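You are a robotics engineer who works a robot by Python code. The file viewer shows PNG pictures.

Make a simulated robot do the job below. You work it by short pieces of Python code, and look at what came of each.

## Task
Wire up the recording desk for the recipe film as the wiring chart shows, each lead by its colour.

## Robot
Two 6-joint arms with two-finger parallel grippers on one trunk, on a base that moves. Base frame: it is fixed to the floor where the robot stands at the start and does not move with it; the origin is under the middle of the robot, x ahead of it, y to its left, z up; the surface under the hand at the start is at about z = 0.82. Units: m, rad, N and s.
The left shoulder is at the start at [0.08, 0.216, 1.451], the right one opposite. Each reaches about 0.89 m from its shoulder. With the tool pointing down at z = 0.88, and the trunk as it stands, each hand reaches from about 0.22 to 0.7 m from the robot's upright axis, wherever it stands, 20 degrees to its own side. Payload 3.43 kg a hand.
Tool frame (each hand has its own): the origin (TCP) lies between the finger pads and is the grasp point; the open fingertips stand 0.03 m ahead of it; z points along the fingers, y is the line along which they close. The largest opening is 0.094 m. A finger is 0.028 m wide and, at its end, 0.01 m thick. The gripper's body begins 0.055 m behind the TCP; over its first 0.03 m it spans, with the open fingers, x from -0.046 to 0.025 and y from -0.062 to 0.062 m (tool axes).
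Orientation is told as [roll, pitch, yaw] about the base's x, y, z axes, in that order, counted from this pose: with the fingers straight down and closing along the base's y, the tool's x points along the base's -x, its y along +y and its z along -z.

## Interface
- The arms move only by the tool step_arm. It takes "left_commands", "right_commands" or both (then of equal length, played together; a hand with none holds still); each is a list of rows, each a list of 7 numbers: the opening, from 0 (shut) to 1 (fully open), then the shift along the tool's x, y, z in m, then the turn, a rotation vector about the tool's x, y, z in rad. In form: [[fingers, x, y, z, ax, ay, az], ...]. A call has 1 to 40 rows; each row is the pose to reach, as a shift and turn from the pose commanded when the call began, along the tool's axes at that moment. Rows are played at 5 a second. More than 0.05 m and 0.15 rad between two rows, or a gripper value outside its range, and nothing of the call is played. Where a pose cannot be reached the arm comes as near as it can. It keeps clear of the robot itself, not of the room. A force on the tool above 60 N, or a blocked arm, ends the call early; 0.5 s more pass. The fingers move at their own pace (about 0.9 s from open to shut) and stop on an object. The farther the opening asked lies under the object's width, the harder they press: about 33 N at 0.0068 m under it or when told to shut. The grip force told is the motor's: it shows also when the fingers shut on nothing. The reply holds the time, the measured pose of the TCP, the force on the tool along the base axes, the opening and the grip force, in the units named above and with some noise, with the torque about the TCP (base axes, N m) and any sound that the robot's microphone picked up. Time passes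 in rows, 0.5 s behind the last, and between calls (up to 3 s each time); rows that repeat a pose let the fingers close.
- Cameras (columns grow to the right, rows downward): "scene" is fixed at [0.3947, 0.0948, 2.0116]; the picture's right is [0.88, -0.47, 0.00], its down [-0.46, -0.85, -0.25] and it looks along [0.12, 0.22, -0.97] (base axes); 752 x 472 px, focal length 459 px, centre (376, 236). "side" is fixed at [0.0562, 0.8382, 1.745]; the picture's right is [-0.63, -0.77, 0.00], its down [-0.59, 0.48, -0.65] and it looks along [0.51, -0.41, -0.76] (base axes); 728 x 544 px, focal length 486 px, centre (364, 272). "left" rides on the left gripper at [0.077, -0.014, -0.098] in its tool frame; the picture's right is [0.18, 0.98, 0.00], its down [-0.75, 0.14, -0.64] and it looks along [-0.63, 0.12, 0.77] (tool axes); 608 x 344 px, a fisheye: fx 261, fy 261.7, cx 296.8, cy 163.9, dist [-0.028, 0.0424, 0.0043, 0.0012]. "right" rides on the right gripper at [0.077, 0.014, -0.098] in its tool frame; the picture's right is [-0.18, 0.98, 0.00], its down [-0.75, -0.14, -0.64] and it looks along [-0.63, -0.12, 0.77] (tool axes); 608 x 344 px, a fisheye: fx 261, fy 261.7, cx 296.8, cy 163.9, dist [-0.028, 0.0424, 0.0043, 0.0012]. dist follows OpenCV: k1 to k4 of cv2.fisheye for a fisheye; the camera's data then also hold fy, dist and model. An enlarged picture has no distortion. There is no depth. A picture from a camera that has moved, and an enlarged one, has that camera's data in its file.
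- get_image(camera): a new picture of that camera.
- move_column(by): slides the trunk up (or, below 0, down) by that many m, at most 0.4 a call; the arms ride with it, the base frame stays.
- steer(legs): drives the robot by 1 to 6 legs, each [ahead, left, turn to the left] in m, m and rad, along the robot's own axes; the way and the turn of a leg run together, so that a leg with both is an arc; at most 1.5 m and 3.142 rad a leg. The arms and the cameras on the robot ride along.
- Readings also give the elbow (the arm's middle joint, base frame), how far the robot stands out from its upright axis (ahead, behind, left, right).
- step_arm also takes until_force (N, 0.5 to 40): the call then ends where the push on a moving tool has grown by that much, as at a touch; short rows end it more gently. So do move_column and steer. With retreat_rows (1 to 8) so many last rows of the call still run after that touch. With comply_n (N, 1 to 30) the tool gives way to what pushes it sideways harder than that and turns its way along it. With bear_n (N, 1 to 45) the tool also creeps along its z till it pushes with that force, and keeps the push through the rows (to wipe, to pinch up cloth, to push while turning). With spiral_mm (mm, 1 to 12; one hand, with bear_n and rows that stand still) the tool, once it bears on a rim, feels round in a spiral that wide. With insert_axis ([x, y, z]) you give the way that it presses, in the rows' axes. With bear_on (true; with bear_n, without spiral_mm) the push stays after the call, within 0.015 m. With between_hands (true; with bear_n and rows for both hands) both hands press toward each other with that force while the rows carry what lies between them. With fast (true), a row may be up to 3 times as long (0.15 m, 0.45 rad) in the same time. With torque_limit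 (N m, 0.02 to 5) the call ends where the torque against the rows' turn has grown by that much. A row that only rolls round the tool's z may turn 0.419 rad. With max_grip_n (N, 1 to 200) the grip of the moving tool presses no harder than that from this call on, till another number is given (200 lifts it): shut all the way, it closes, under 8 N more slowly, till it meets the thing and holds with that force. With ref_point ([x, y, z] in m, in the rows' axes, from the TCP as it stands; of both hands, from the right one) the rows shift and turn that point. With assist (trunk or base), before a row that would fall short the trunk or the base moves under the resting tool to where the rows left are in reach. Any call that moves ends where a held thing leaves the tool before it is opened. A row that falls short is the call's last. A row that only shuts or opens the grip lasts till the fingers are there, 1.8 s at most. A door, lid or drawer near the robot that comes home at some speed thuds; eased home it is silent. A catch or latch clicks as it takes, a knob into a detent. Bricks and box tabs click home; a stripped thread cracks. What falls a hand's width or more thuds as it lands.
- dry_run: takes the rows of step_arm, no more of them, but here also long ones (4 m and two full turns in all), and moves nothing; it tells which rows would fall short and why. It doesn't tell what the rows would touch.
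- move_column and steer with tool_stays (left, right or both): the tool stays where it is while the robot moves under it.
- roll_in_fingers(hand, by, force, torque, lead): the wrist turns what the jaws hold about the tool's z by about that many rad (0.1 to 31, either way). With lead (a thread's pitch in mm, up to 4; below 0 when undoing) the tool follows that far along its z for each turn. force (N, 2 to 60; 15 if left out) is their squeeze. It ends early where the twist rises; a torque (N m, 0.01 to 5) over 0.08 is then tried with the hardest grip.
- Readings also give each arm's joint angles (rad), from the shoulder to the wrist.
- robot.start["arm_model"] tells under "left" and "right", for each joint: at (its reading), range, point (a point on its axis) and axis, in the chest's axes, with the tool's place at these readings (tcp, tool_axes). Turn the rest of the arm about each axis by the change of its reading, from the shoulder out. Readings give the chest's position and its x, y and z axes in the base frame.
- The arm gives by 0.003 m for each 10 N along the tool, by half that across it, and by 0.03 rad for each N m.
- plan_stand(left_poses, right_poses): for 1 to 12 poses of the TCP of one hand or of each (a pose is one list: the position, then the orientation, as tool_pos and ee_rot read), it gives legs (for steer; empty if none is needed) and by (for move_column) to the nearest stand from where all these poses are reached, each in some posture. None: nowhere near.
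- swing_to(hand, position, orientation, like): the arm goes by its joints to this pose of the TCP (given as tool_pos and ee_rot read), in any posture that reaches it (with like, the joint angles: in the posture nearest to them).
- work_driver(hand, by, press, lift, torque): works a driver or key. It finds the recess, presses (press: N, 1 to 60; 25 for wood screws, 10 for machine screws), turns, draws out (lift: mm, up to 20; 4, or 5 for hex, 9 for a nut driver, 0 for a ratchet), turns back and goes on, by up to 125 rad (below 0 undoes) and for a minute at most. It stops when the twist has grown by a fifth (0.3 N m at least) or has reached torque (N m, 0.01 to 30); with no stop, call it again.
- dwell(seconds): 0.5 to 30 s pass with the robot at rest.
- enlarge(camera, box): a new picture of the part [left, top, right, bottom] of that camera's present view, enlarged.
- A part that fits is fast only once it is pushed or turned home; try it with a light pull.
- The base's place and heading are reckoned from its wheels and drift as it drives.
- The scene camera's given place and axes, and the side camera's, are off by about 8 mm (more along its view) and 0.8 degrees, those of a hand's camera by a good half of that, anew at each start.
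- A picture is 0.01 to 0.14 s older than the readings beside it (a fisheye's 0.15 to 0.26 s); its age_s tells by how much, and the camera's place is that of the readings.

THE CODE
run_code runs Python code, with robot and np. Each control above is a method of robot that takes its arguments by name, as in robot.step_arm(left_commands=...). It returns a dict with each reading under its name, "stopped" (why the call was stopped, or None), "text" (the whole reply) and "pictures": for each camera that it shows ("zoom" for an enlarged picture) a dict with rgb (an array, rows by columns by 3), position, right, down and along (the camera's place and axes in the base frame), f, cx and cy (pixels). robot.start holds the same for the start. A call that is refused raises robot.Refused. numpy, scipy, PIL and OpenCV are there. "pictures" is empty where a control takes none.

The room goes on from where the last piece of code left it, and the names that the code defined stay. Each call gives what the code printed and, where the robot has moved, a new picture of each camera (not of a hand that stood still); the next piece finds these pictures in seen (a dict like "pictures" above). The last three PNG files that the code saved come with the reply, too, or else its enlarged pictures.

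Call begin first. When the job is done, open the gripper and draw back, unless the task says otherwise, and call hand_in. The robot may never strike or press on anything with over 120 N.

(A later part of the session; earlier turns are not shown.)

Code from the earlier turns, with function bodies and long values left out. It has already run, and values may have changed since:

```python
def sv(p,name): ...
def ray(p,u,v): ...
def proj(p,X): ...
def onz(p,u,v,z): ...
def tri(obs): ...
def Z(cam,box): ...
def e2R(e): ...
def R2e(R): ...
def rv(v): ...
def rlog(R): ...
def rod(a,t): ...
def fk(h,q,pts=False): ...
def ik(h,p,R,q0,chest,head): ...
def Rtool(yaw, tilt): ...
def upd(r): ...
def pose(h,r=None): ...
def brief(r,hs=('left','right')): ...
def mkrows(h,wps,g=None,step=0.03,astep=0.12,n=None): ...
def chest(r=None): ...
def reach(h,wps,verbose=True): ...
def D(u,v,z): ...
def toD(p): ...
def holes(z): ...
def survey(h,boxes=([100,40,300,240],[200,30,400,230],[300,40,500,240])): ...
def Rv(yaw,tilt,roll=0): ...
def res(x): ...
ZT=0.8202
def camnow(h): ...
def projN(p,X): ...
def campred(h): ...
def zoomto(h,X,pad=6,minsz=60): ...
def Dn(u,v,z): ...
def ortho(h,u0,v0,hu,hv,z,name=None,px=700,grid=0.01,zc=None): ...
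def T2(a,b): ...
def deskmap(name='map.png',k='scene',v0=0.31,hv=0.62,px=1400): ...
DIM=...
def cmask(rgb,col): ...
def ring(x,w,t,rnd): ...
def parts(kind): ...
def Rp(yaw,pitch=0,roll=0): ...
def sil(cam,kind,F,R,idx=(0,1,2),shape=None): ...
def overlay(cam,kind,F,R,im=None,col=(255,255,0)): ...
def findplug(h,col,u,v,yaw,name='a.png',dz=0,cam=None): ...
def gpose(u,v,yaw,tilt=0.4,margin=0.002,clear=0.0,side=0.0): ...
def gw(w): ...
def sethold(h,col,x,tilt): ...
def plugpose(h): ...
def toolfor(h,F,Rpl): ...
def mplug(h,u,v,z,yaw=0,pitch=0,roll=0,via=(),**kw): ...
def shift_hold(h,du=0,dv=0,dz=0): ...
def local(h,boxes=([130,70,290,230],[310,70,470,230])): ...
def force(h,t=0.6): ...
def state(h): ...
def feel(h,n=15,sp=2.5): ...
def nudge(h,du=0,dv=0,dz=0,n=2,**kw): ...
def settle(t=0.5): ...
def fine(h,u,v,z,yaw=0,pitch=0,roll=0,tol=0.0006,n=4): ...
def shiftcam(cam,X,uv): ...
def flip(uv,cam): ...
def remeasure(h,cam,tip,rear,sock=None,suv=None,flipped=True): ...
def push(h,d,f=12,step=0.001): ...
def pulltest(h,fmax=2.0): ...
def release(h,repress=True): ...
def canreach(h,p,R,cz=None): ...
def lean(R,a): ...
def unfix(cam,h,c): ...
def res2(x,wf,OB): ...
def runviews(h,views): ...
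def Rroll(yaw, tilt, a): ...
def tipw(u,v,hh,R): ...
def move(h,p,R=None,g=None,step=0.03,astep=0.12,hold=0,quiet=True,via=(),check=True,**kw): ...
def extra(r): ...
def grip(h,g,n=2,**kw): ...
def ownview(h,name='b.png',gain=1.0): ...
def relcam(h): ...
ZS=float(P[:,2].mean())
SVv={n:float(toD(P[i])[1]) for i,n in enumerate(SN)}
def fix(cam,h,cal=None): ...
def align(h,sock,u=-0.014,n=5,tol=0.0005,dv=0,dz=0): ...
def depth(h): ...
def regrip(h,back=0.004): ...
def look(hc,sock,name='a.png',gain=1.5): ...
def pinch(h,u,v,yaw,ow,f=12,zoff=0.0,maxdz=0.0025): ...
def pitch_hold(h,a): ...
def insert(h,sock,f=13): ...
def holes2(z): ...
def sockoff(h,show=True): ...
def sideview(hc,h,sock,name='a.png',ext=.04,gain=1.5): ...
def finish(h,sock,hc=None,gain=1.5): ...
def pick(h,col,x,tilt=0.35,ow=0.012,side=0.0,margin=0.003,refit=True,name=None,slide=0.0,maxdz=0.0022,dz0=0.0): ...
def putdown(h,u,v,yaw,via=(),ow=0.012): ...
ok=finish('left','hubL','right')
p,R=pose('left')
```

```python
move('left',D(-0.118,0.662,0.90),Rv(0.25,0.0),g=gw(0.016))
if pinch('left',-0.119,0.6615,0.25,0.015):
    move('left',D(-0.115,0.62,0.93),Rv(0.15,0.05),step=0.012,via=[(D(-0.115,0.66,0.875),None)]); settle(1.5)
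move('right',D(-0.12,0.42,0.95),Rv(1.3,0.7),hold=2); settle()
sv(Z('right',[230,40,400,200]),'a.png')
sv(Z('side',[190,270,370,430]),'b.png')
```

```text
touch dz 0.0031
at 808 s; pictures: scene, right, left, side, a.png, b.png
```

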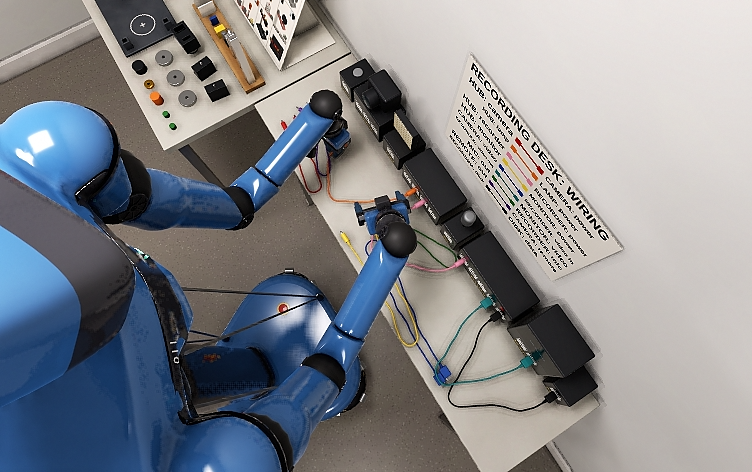

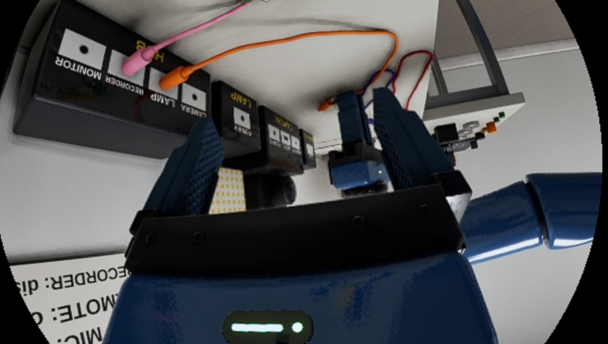

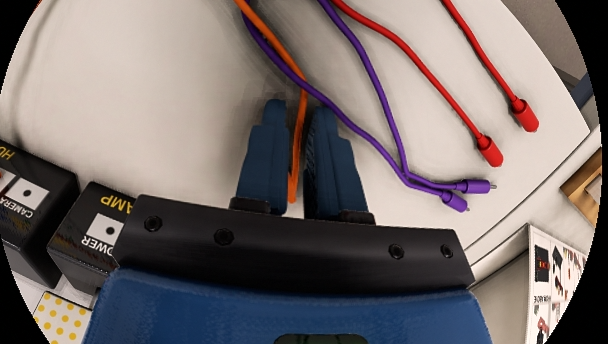

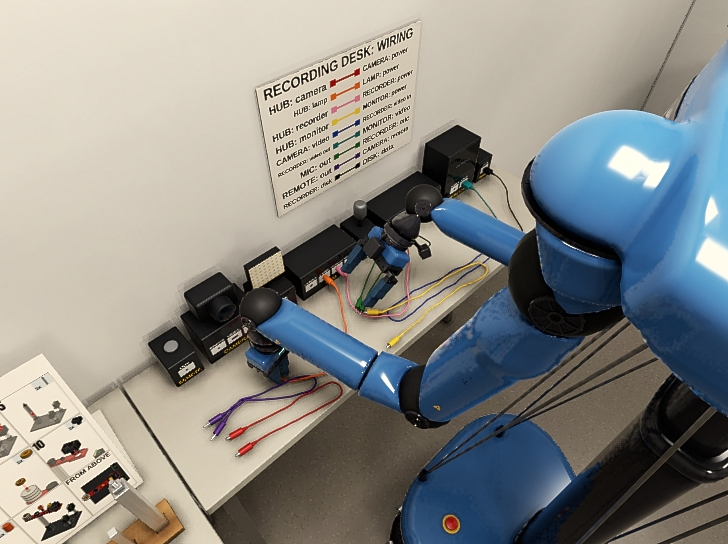

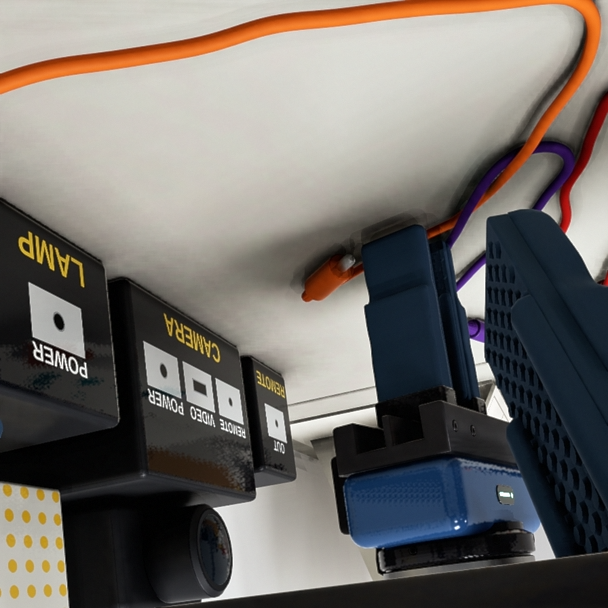

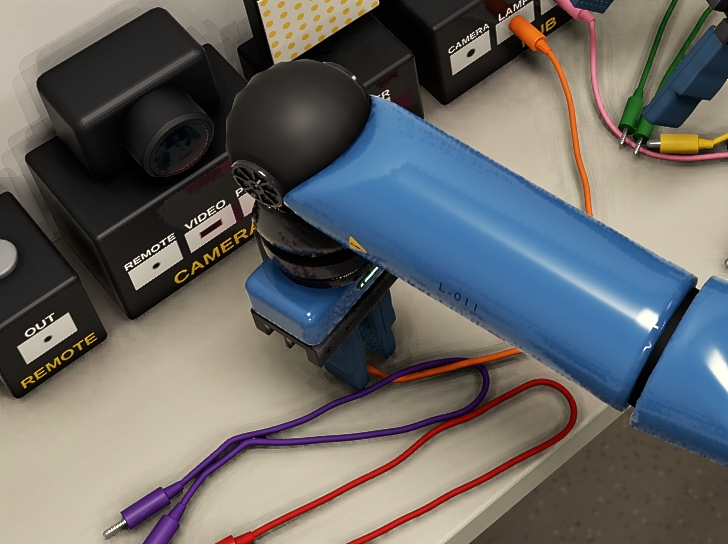

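```python
nudge('left',dz=0.004)
if pinch('left',-0.114,0.663,0.25,0.015,maxdz=0.0025):
    move('left',D(-0.115,0.62,0.93),Rv(0.15,0.05),step=0.012,via=[(D(-0.112,0.66,0.875),None)]); settle(1.5)
sv(Z('right',[230,40,400,200]),'a.png')
sv(Z('side',[190,270,370,430]),'b.png')
```

```text
touch dz 0.0003
  grip w=0.0037 f=13
at 819 s; pictures: scene, left, side, a.png, b.png
```

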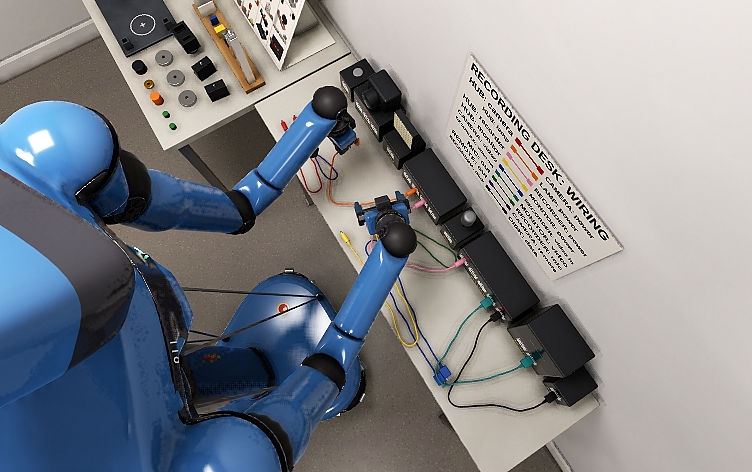

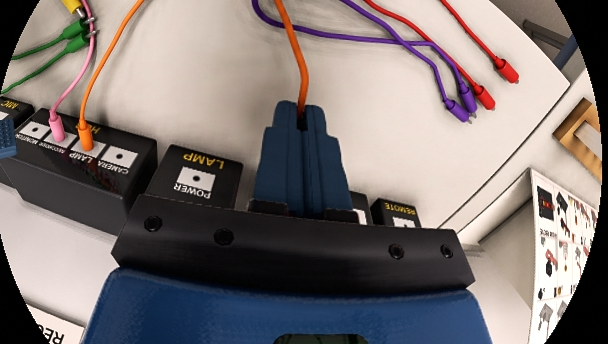

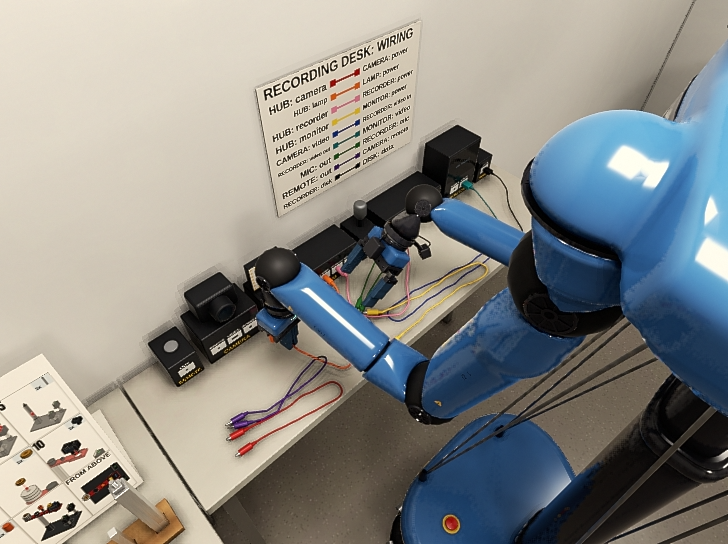

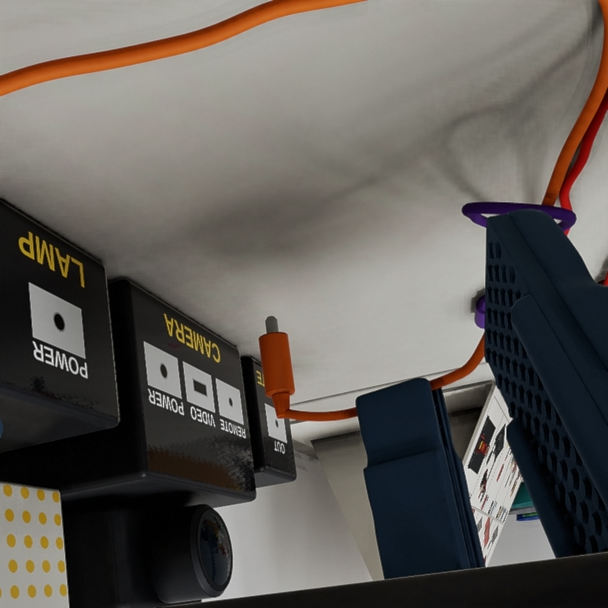

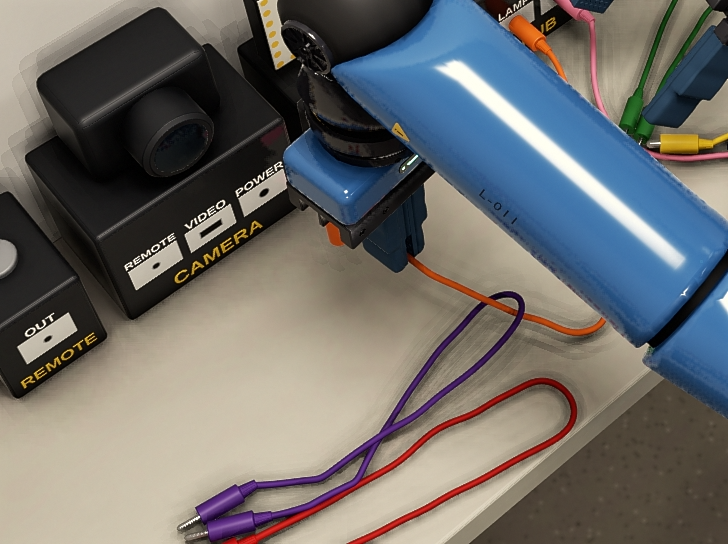

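```python
R=Rv(0.05,0.0)
move('left',D(-0.085,0.59,0.90),R,step=0.01); settle(1)
move('left',D(-0.135,0.59,0.853),R,via=[(D(-0.088,0.59,0.889),R),(D(-0.105,0.59,0.883),R),(D(-0.122,0.59,0.87),R)],step=0.005)
sv(Z('right',[230,20,400,180]),'a.png')
grip('left',gw(0.016),2,max_grip_n=200)
p,R=pose('left'); move('left',p+[0,0,0.04],R,step=0.012)
move('left',D(-0.055,0.59,0.93),Rv(0,0.2),g=gw(0.06),hold=2); settle()
o=ortho('left',-0.09,0.60,0.07,0.08,ZT+0.005,'b.png',grid=0.02,px=600)
```

```text
grip w=0.0163 f=0
at 830 s; pictures: scene, left, side, a.png, b.png
```

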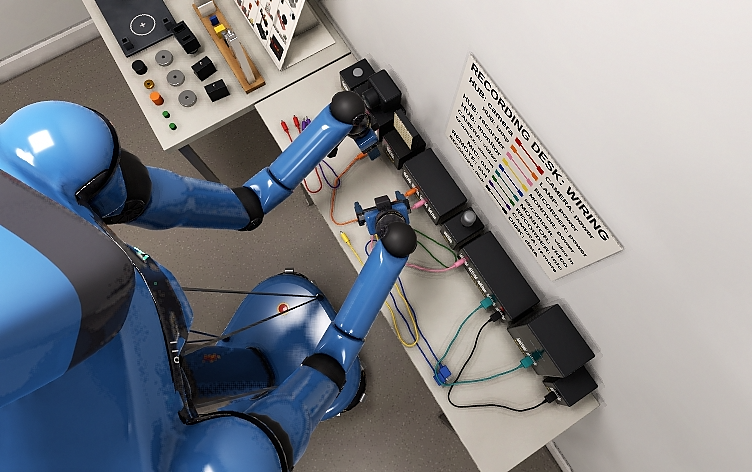

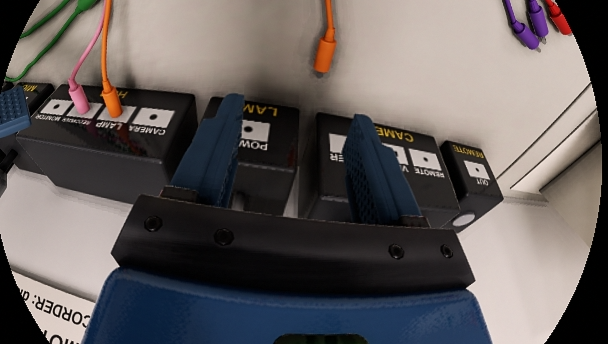

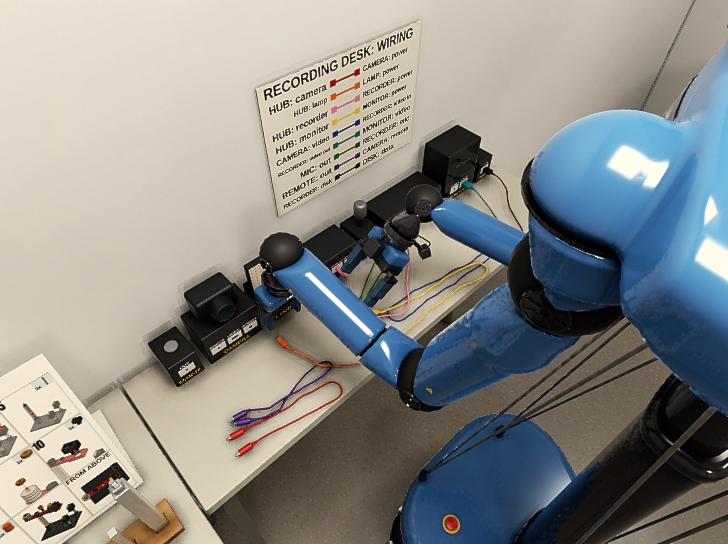

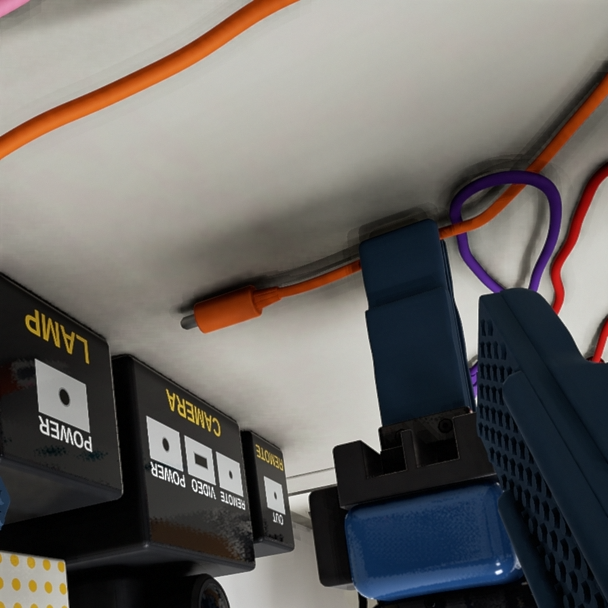

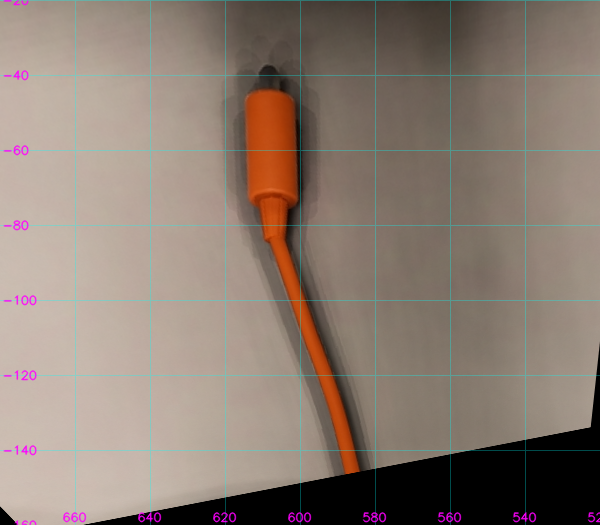

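```python
x=findplug('left','orange',-0.046,0.608,0.03,name=None)
x=pick('left','orange',x,tilt=0.35,ow=0.010,margin=0.0025,refit=True)
mplug('left',-0.046,0.60,0.87,0,step=0.012)
mplug('left',-0.035,SVv['lamp'],ZS+0.008,0,step=0.012,astep=0.08)
align('left','lamp',u=-0.018,n=2)
c=ownview('left','b.png',1.3)
move('right',D(-0.095,0.39,0.94),Rv(1.25,0.7),g=1.0,hold=2)
cam=sideview('right','left','lamp','c.png',gain=1.5)
```

```text
plug orange u,v,yaw [-0.0484  0.6079  0.0402] fill 0.979
plug orange u,v,yaw [-0.0486  0.6083  0.0413] fill 0.967
touch dz -0.0006
  grip w=0.0113 f=33
hold [-0.0141  0.      0.0324]
  sockoff mm [-1.2 -1.8  1.6] ['hubC', 'hubM', 'remote', 'camR', 'camV', 'camP'] res 0.5
  align err [-1.6  2.7 -1.5]
  align err [-0.2  0.8 -1. ]
  anchored on lamp
  px/mm 6.8
at 845 s; pictures: scene, right, left, side, b.png, c.png
```

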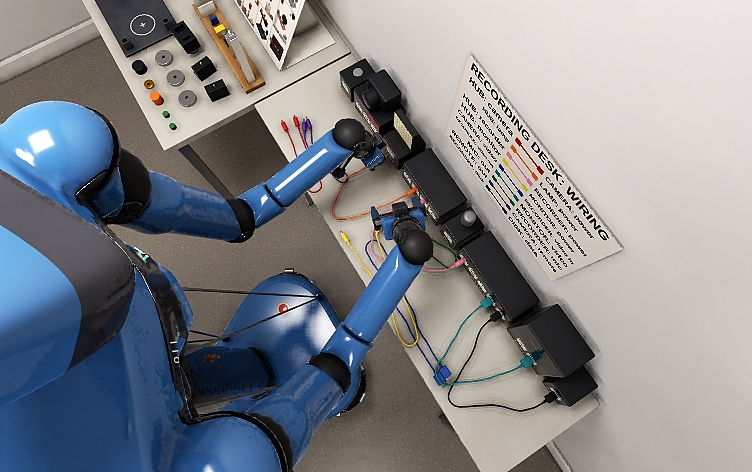

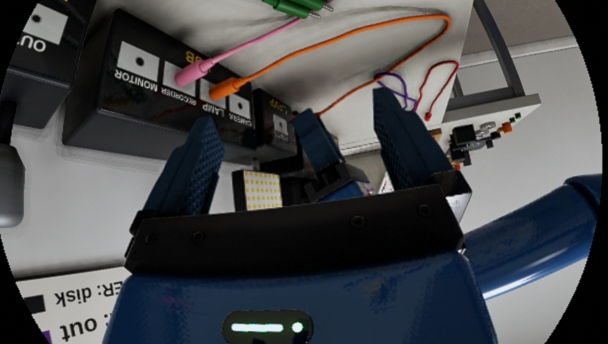

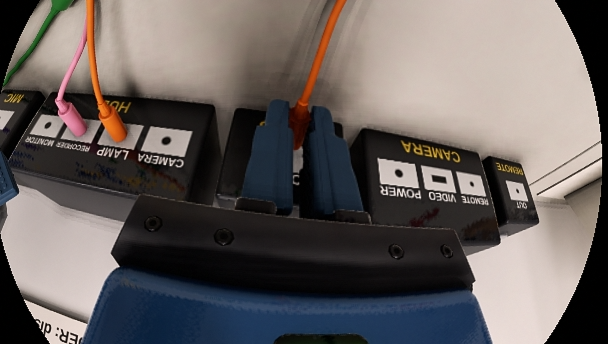

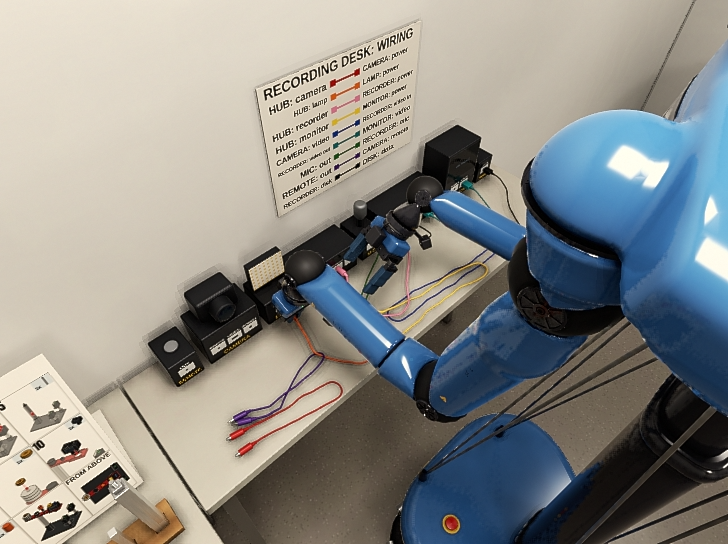

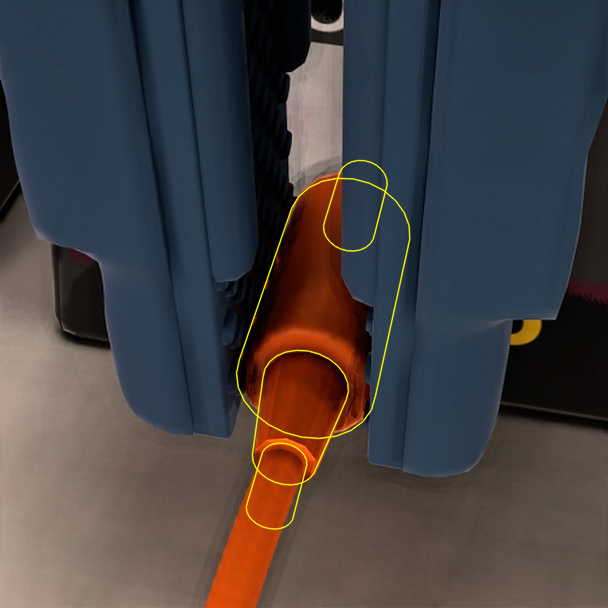

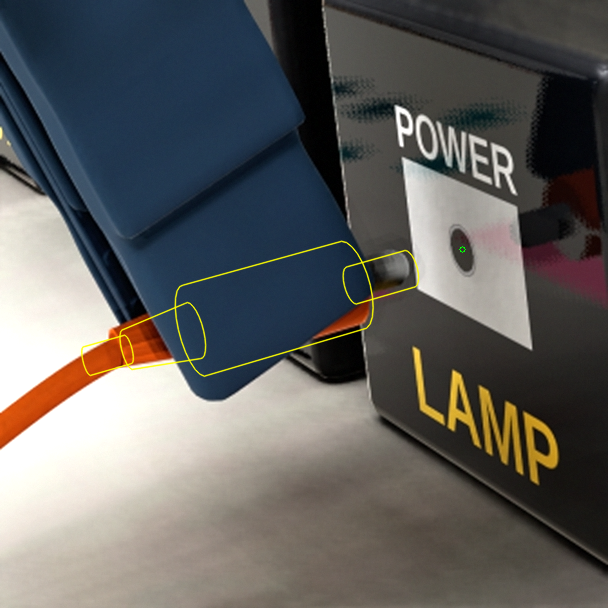

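```python
shift_hold('left',-0.0005,0,0.0004)
ok=finish('left','lamp','right')
if ok:
    move('right',D(-0.13,0.15,0.97),Rv(1.0,0.6))
    move('left',D(-0.17,0.80,0.93),Rv(1.45,0.2),g=gw(0.07),hold=2,via=[(D(-0.13,0.7,0.97),Rv(0.7,0.35))]); settle()
    o=ortho('left',-0.175,0.785,0.06,0.06,ZT+0.006,'b.png',grid=0.01,px=700)
    _=ortho('scene',-0.12,0.62,0.15,0.3,ZT+0.003,'c.png',px=1000,grid=0.05)
```

```text
sockoff mm [-1.6 -0.8  0.2] ['hubC', 'hubM', 'remote', 'camR', 'camV', 'camP'] res 0.4
  align err [-2.4  1.3  0.1]
  align err [-0.6  0.3  0.7]
  align err [-0.4  0.4  0.3]
  >> stopped in row 11 (left hand): the force on the tool changed by as much as was asked; the commanded pose now l
  plug u=-5.2 mm F [-1.1 -0.7  0.4] w 0.0113
  >> heard: snap
  >> stopped in row 14 (left hand): the force on the tool changed by as much as was asked; the commanded pose now l
  plug u=1.1 mm F [-2.5 -1.1  0.4] w 0.0113
snap True
  plug [ -0.9 559.2 860.7] F [-2.4 -0.6 -1.7] w 0.0113
  pull: F [ 2.5  0.1 -1.4] moved mm 0.0
holds True
  >> stopped in row 6 (left hand): the force on the tool changed by as much as was asked; the commanded pose now li
  grip w=0.0214 f=0
at 871 s; pictures: scene, right, left, side, a.png, b.png, c.png
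```

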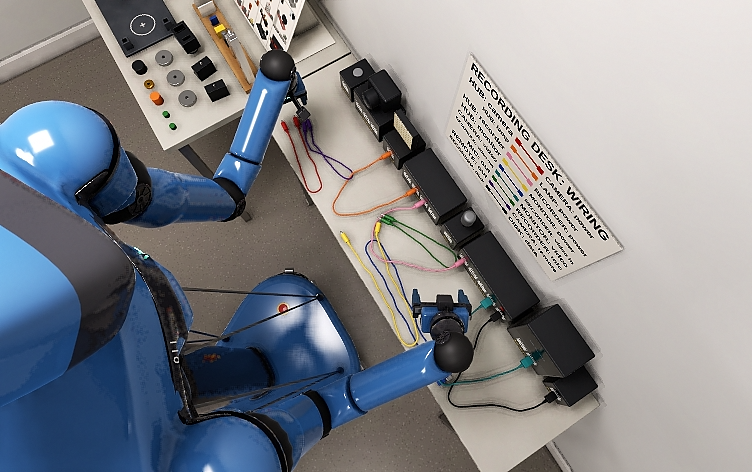

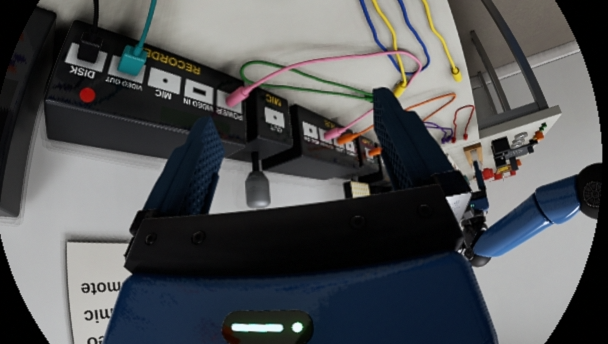

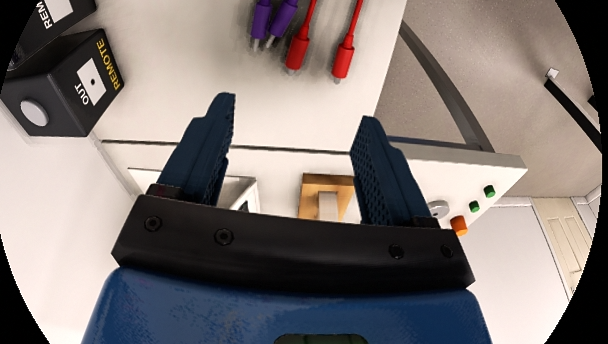

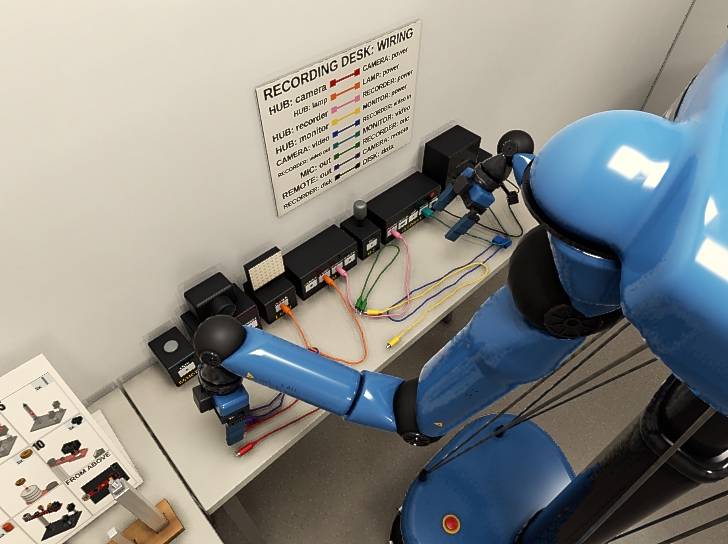

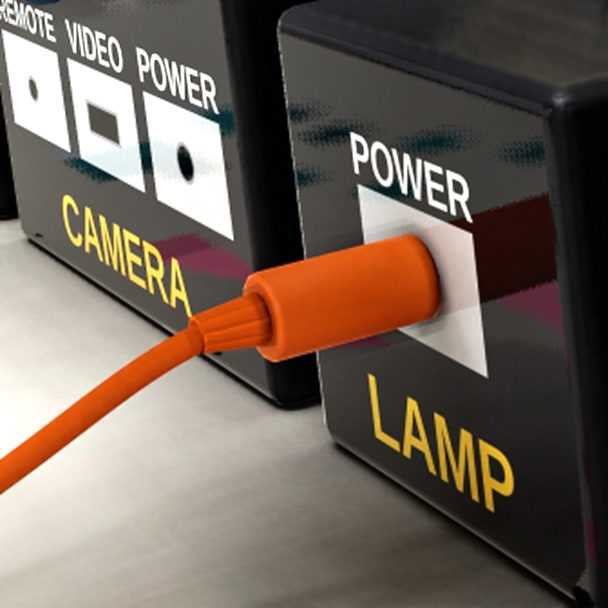

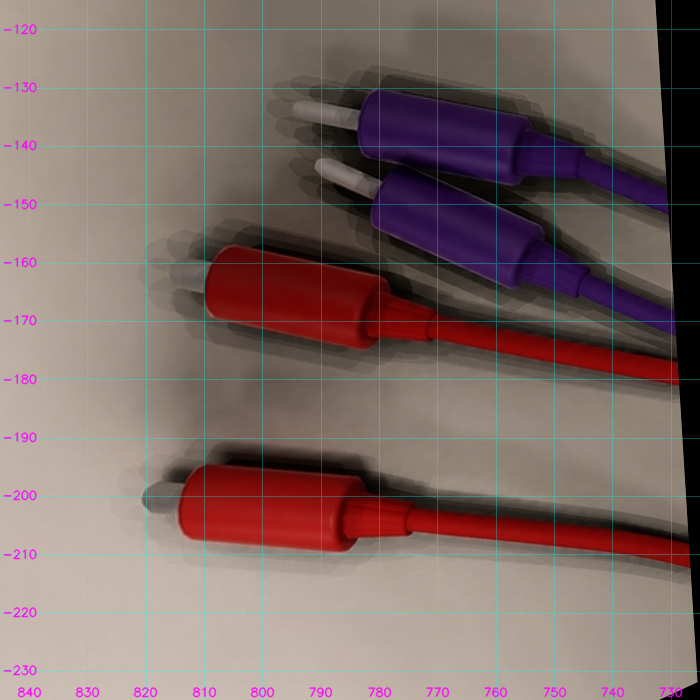

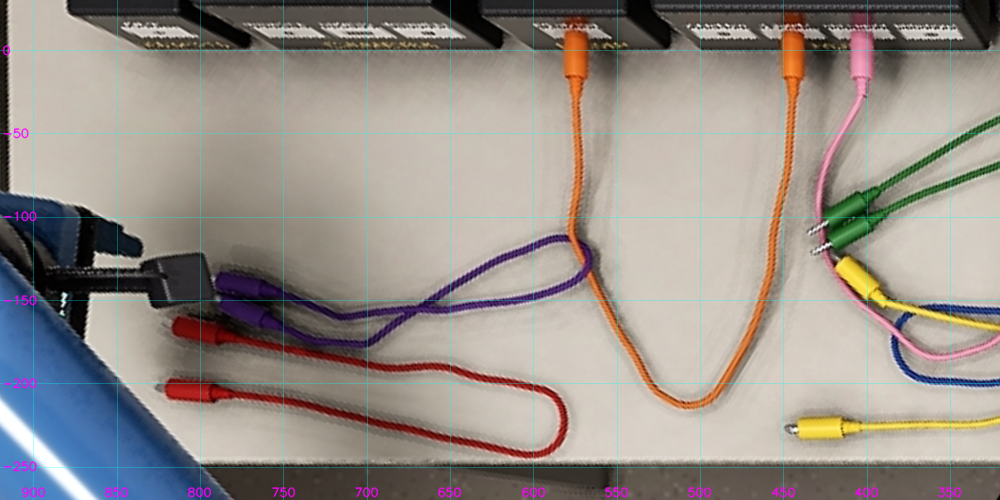

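```python
Yp=1.2
wA=[(D(-0.12,0.66,0.95),lean(Rv(Yp,0),0.15)),(D(-0.11,0.45,1.03),lean(Rv(Yp,0),0.45)),(D(-0.11,0.19,1.04),lean(Rv(Yp,0),0.45))]
wB=[(D(-0.08,0.35,1.17),lean(Rv(0.6,0),0.85)),(D(-0.07,0.55,1.24),lean(Rv(0.3,0),1.0)),(D(-0.07,0.70,1.27),lean(Rv(0.2,0),1.05))]
move('left',D(-0.15,0.74,0.91),Rv(Yp,0.0),g=gw(0.05),hold=2); settle()
print(reach('left',wA),reach('left',wA+wB))
o=ortho('left',-0.155,0.725,0.04,0.05,ZT+0.003,'b.png',grid=0.01,px=600)
sv(Z('scene',[295,120,365,190]),'a.png')
```

```text
((np.float64(1.1420092128391696e-05), np.float64(0.09260408732098457)), array([-0.8094,  0.4271,  0.    ,  1.743 , -0.3317, -1.8338,  1.8669])) ((np.float64(1.5806680392580395e-05), np.float64(0.0494424248821308)), array([ 0.5608,  0.4522,  0.    ,  2.3803,  0.4975, -1.8244,  0.0319]))
at 873 s; pictures: scene, left, side, b.png, a.png
```

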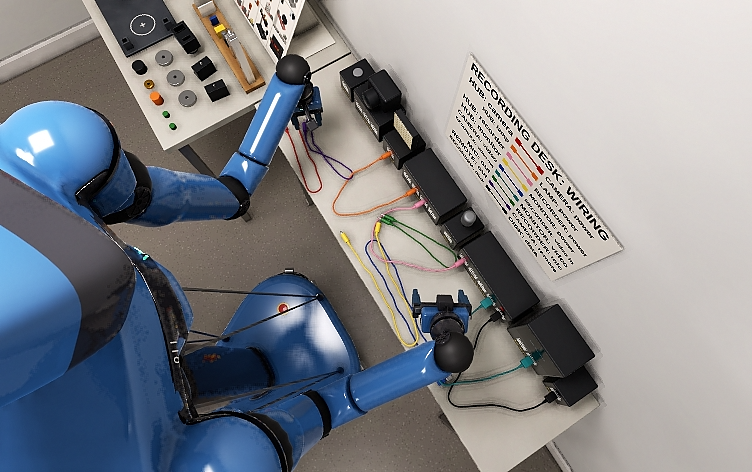

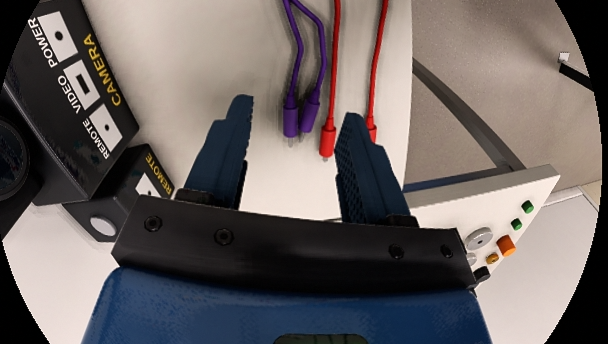

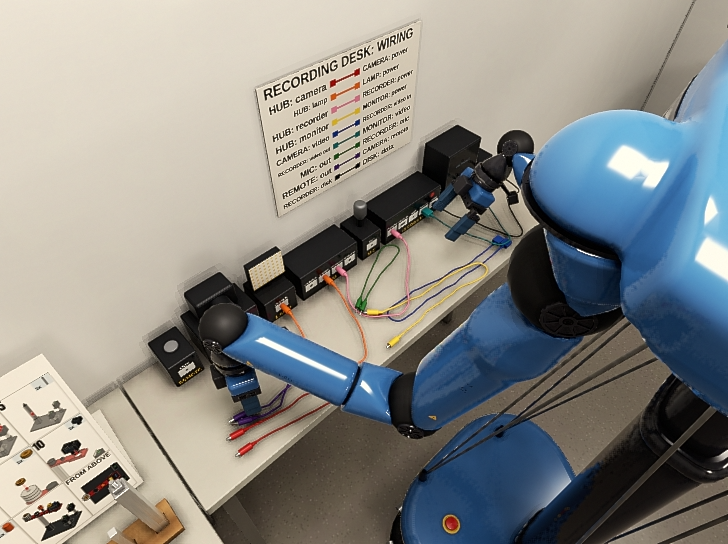

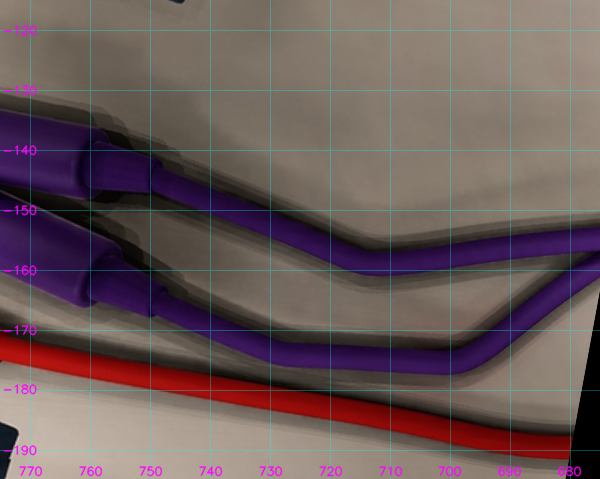

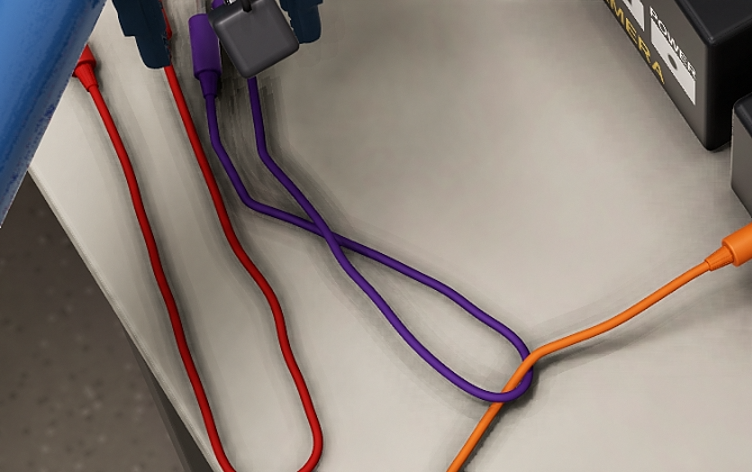

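```python
ok=pinch('left',-0.1505+0.003,0.731-0.001,1.2,0.015,f=10)
if ok:
    move('left',*wA[0],step=0.012,via=[(D(-0.14,0.725,0.88),None)])
    r=move('left',*wA[1],step=0.015); print(force('left'))
    move('right',D(-0.16,-0.12,0.98),Rv(0.5,0.5))
    sv(Z('scene',[290,110,430,250]),'a.png'); sv(Z('side',[210,260,400,440]),'b.png')
```

```text
touch dz -0.0015
  grip w=0.0034 f=13
[ 0.34    0.5782 -0.7   ]
at 889 s; pictures: scene, right, left, side, a.png, b.png
```

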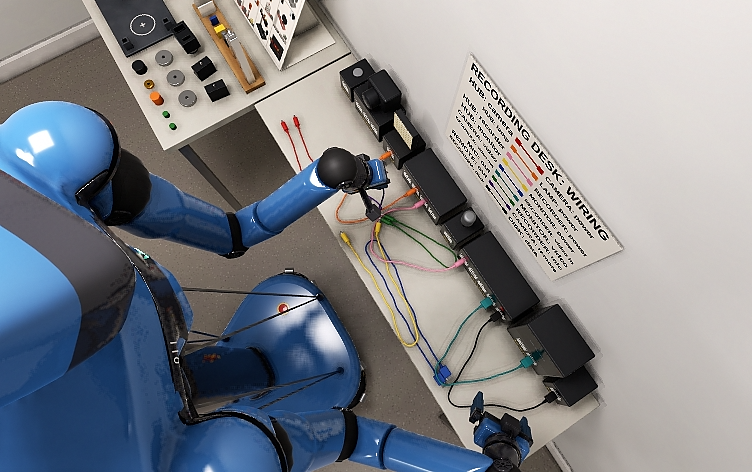

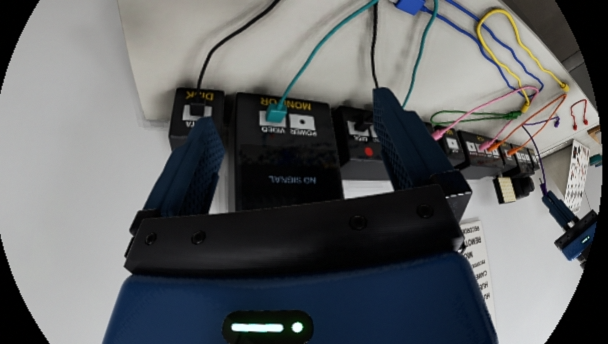

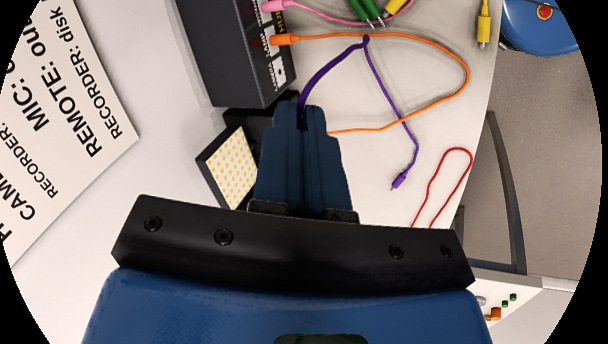

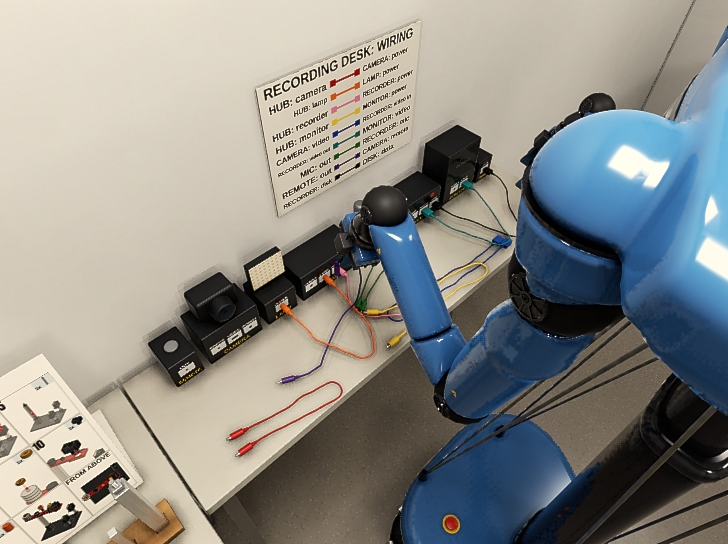

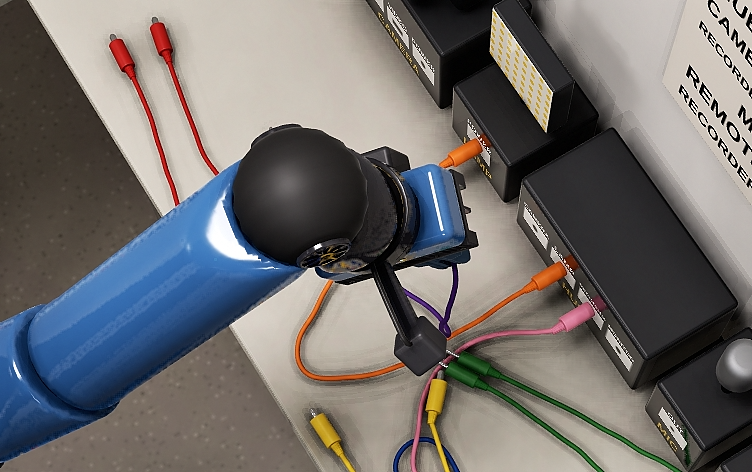

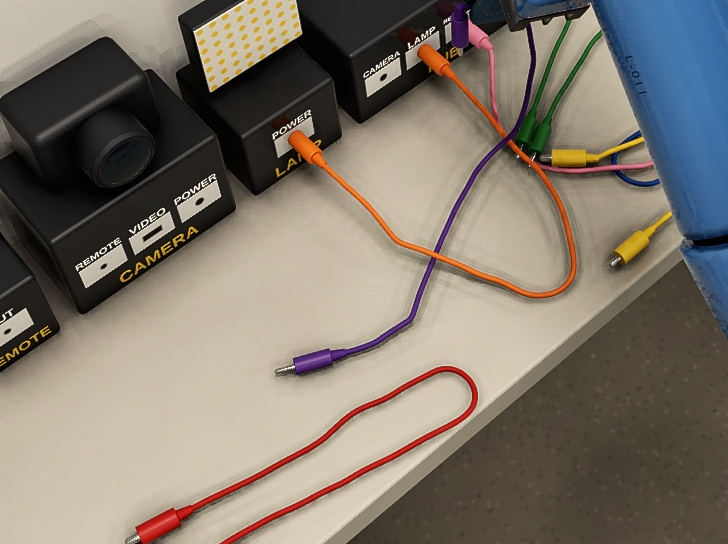

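```python
import inspect
print(pose('left'), force('left'))
print(wA, wB)
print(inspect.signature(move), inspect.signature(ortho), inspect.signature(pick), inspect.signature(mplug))
deskmap()
```

```text
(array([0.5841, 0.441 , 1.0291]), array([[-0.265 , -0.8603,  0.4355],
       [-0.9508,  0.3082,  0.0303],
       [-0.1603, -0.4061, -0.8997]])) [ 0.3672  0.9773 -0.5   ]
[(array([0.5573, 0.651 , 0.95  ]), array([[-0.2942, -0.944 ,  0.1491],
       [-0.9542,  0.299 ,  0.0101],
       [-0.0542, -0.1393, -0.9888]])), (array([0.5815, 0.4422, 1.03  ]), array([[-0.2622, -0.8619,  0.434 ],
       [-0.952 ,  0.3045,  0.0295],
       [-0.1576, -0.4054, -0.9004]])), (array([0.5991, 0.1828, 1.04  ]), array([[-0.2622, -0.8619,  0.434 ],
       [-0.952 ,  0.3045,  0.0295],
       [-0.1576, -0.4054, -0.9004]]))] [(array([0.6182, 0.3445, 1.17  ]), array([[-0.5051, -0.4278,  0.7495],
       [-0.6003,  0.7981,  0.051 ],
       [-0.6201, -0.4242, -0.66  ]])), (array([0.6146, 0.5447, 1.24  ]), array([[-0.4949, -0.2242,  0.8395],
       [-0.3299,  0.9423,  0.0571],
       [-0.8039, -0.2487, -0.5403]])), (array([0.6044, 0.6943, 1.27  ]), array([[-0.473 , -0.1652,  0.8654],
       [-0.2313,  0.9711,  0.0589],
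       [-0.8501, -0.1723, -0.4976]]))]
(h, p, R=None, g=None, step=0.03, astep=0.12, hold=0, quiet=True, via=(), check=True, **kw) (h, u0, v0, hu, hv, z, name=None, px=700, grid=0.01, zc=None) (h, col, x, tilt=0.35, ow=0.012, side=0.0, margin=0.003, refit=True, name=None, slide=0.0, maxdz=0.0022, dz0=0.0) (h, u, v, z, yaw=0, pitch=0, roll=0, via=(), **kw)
at 892 s; pictures: scene, side, map.png
```

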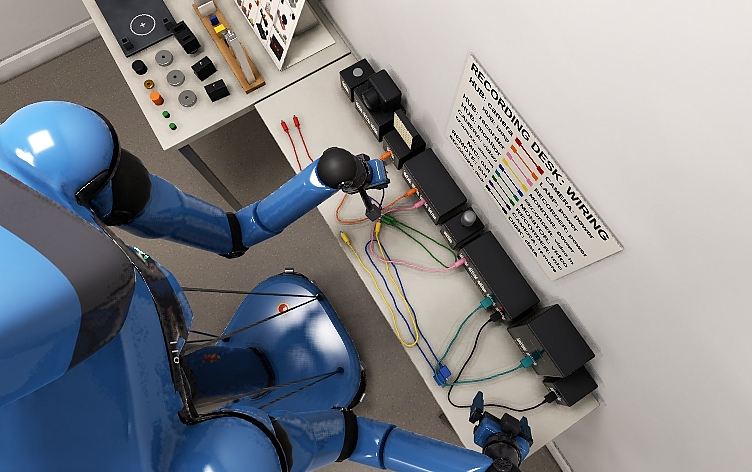

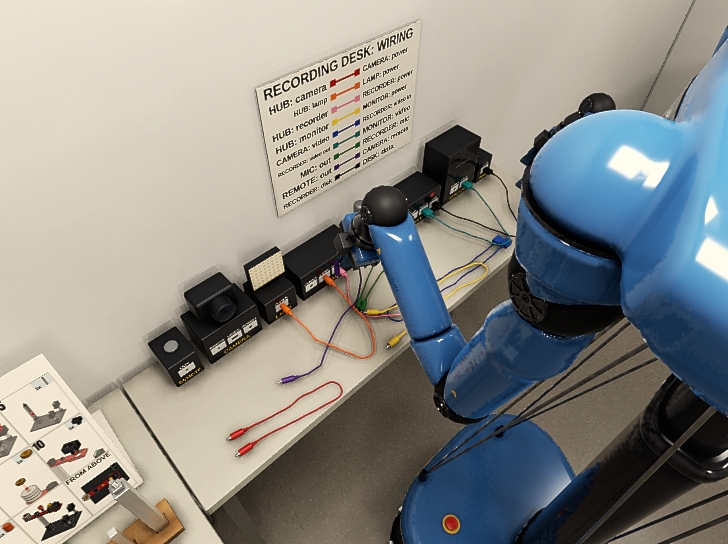

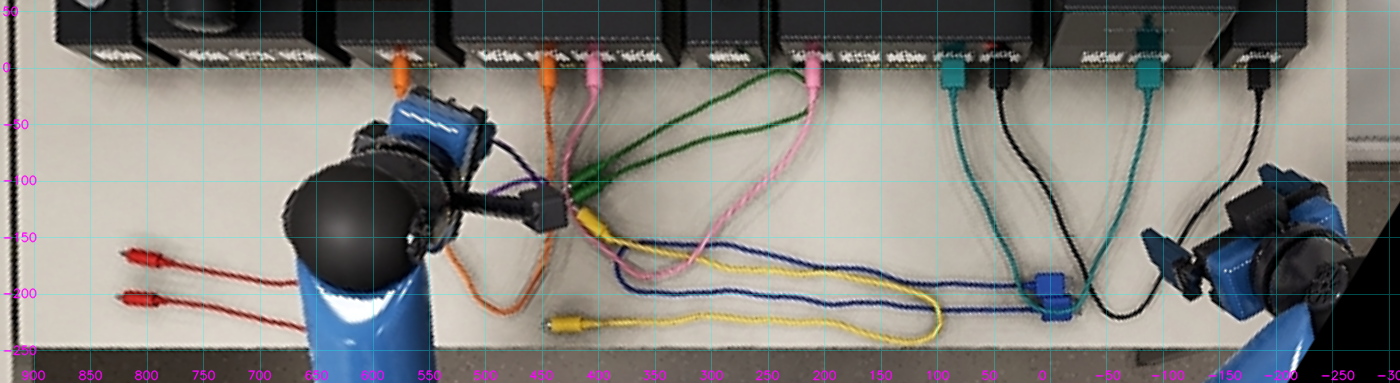

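```python
sv(Z('side',[250,230,410,400]),'a.png')
print(DIM)
```

```text
{'barrel': {'w': 0.013, 't': 0.013, 'L': 0.025, 'pin': 0.0095, 'pw': 0.0055, 'pt': 0.0055, 'round': True}, 'jack': {'w': 0.012, 't': 0.012, 'L': 0.025, 'pin': 0.014, 'pw': 0.0035, 'pt': 0.0035, 'round': True}, 'hdmi': {'w': 0.02, 't': 0.011, 'L': 0.025, 'pin': 0.009, 'pw': 0.014, 'pt': 0.0045, 'round': False}, 'usb': {'w': 0.017, 't': 0.01, 'L': 0.025, 'pin': 0.01, 'pw': 0.012, 'pt': 0.0045, 'round': False}}
at 892 s; pictures: a.png
```

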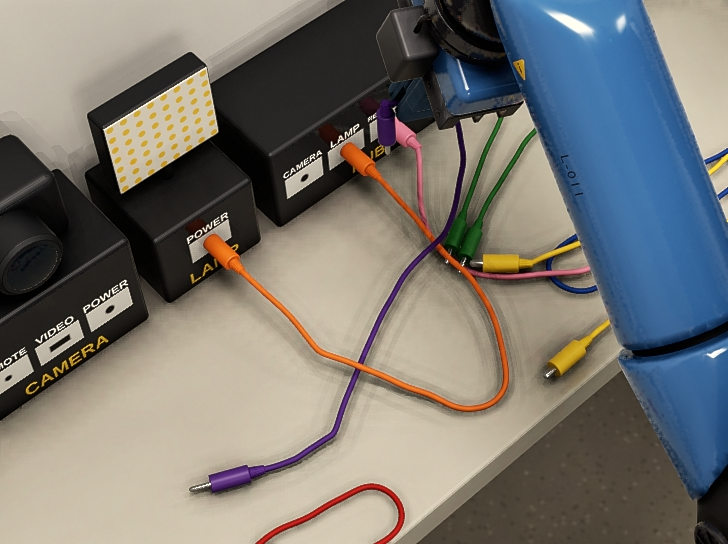

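```python
r=move('left',D(-0.11,0.30,1.035),wA[2][1],step=0.012,until_force=6); print(r['stopped'],force('left'))
settle(0.5)
sv(Z('side',[250,200,450,400]),'a.png')
```

```text
None [-0.338   0.9251  0.2   ]
at 900 s; pictures: scene, left, side, a.png
```

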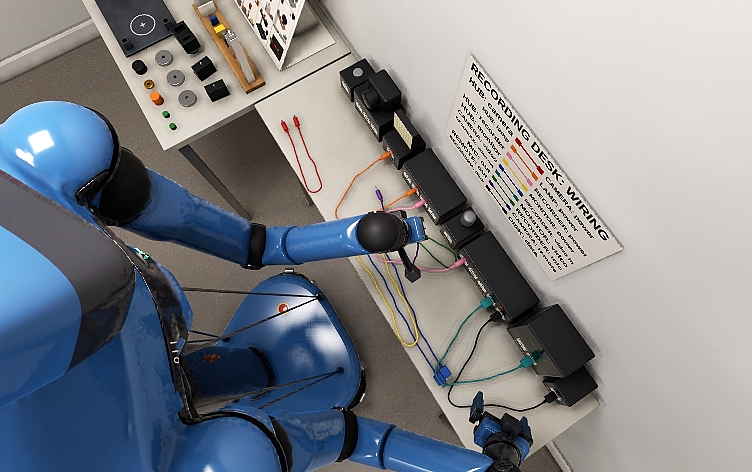

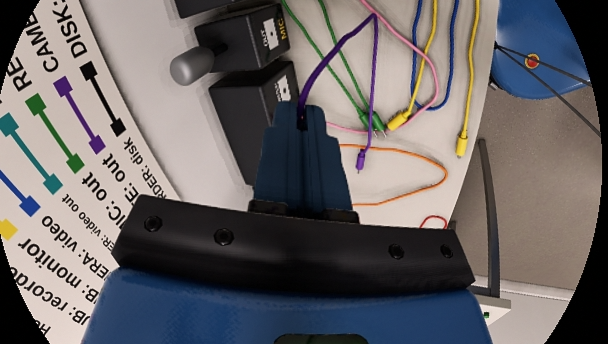

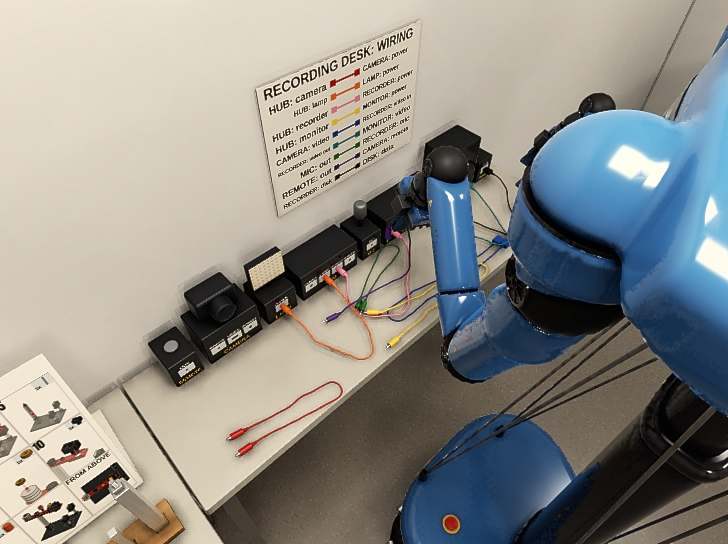

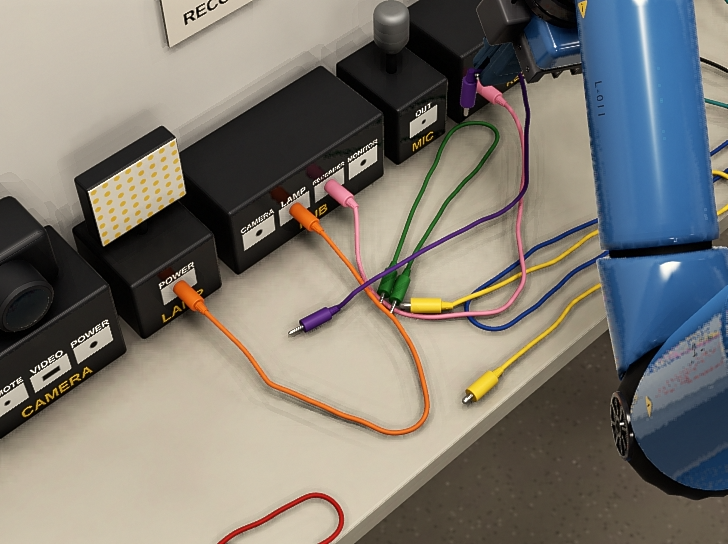

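```python
r=move('left',*wB[0],step=0.015,astep=0.06); print(force('left'))
settle(0.5)
r=move('left',*wB[1],step=0.015,astep=0.06); print(force('left'))
settle(1)
sv(Z('side',[200,130,480,400]),'a.png')
```

```text
[-0.2654  0.5192  0.3   ]
[-0.3923  0.1269 -0.5   ]
at 911 s; pictures: scene, left, side, a.png
```

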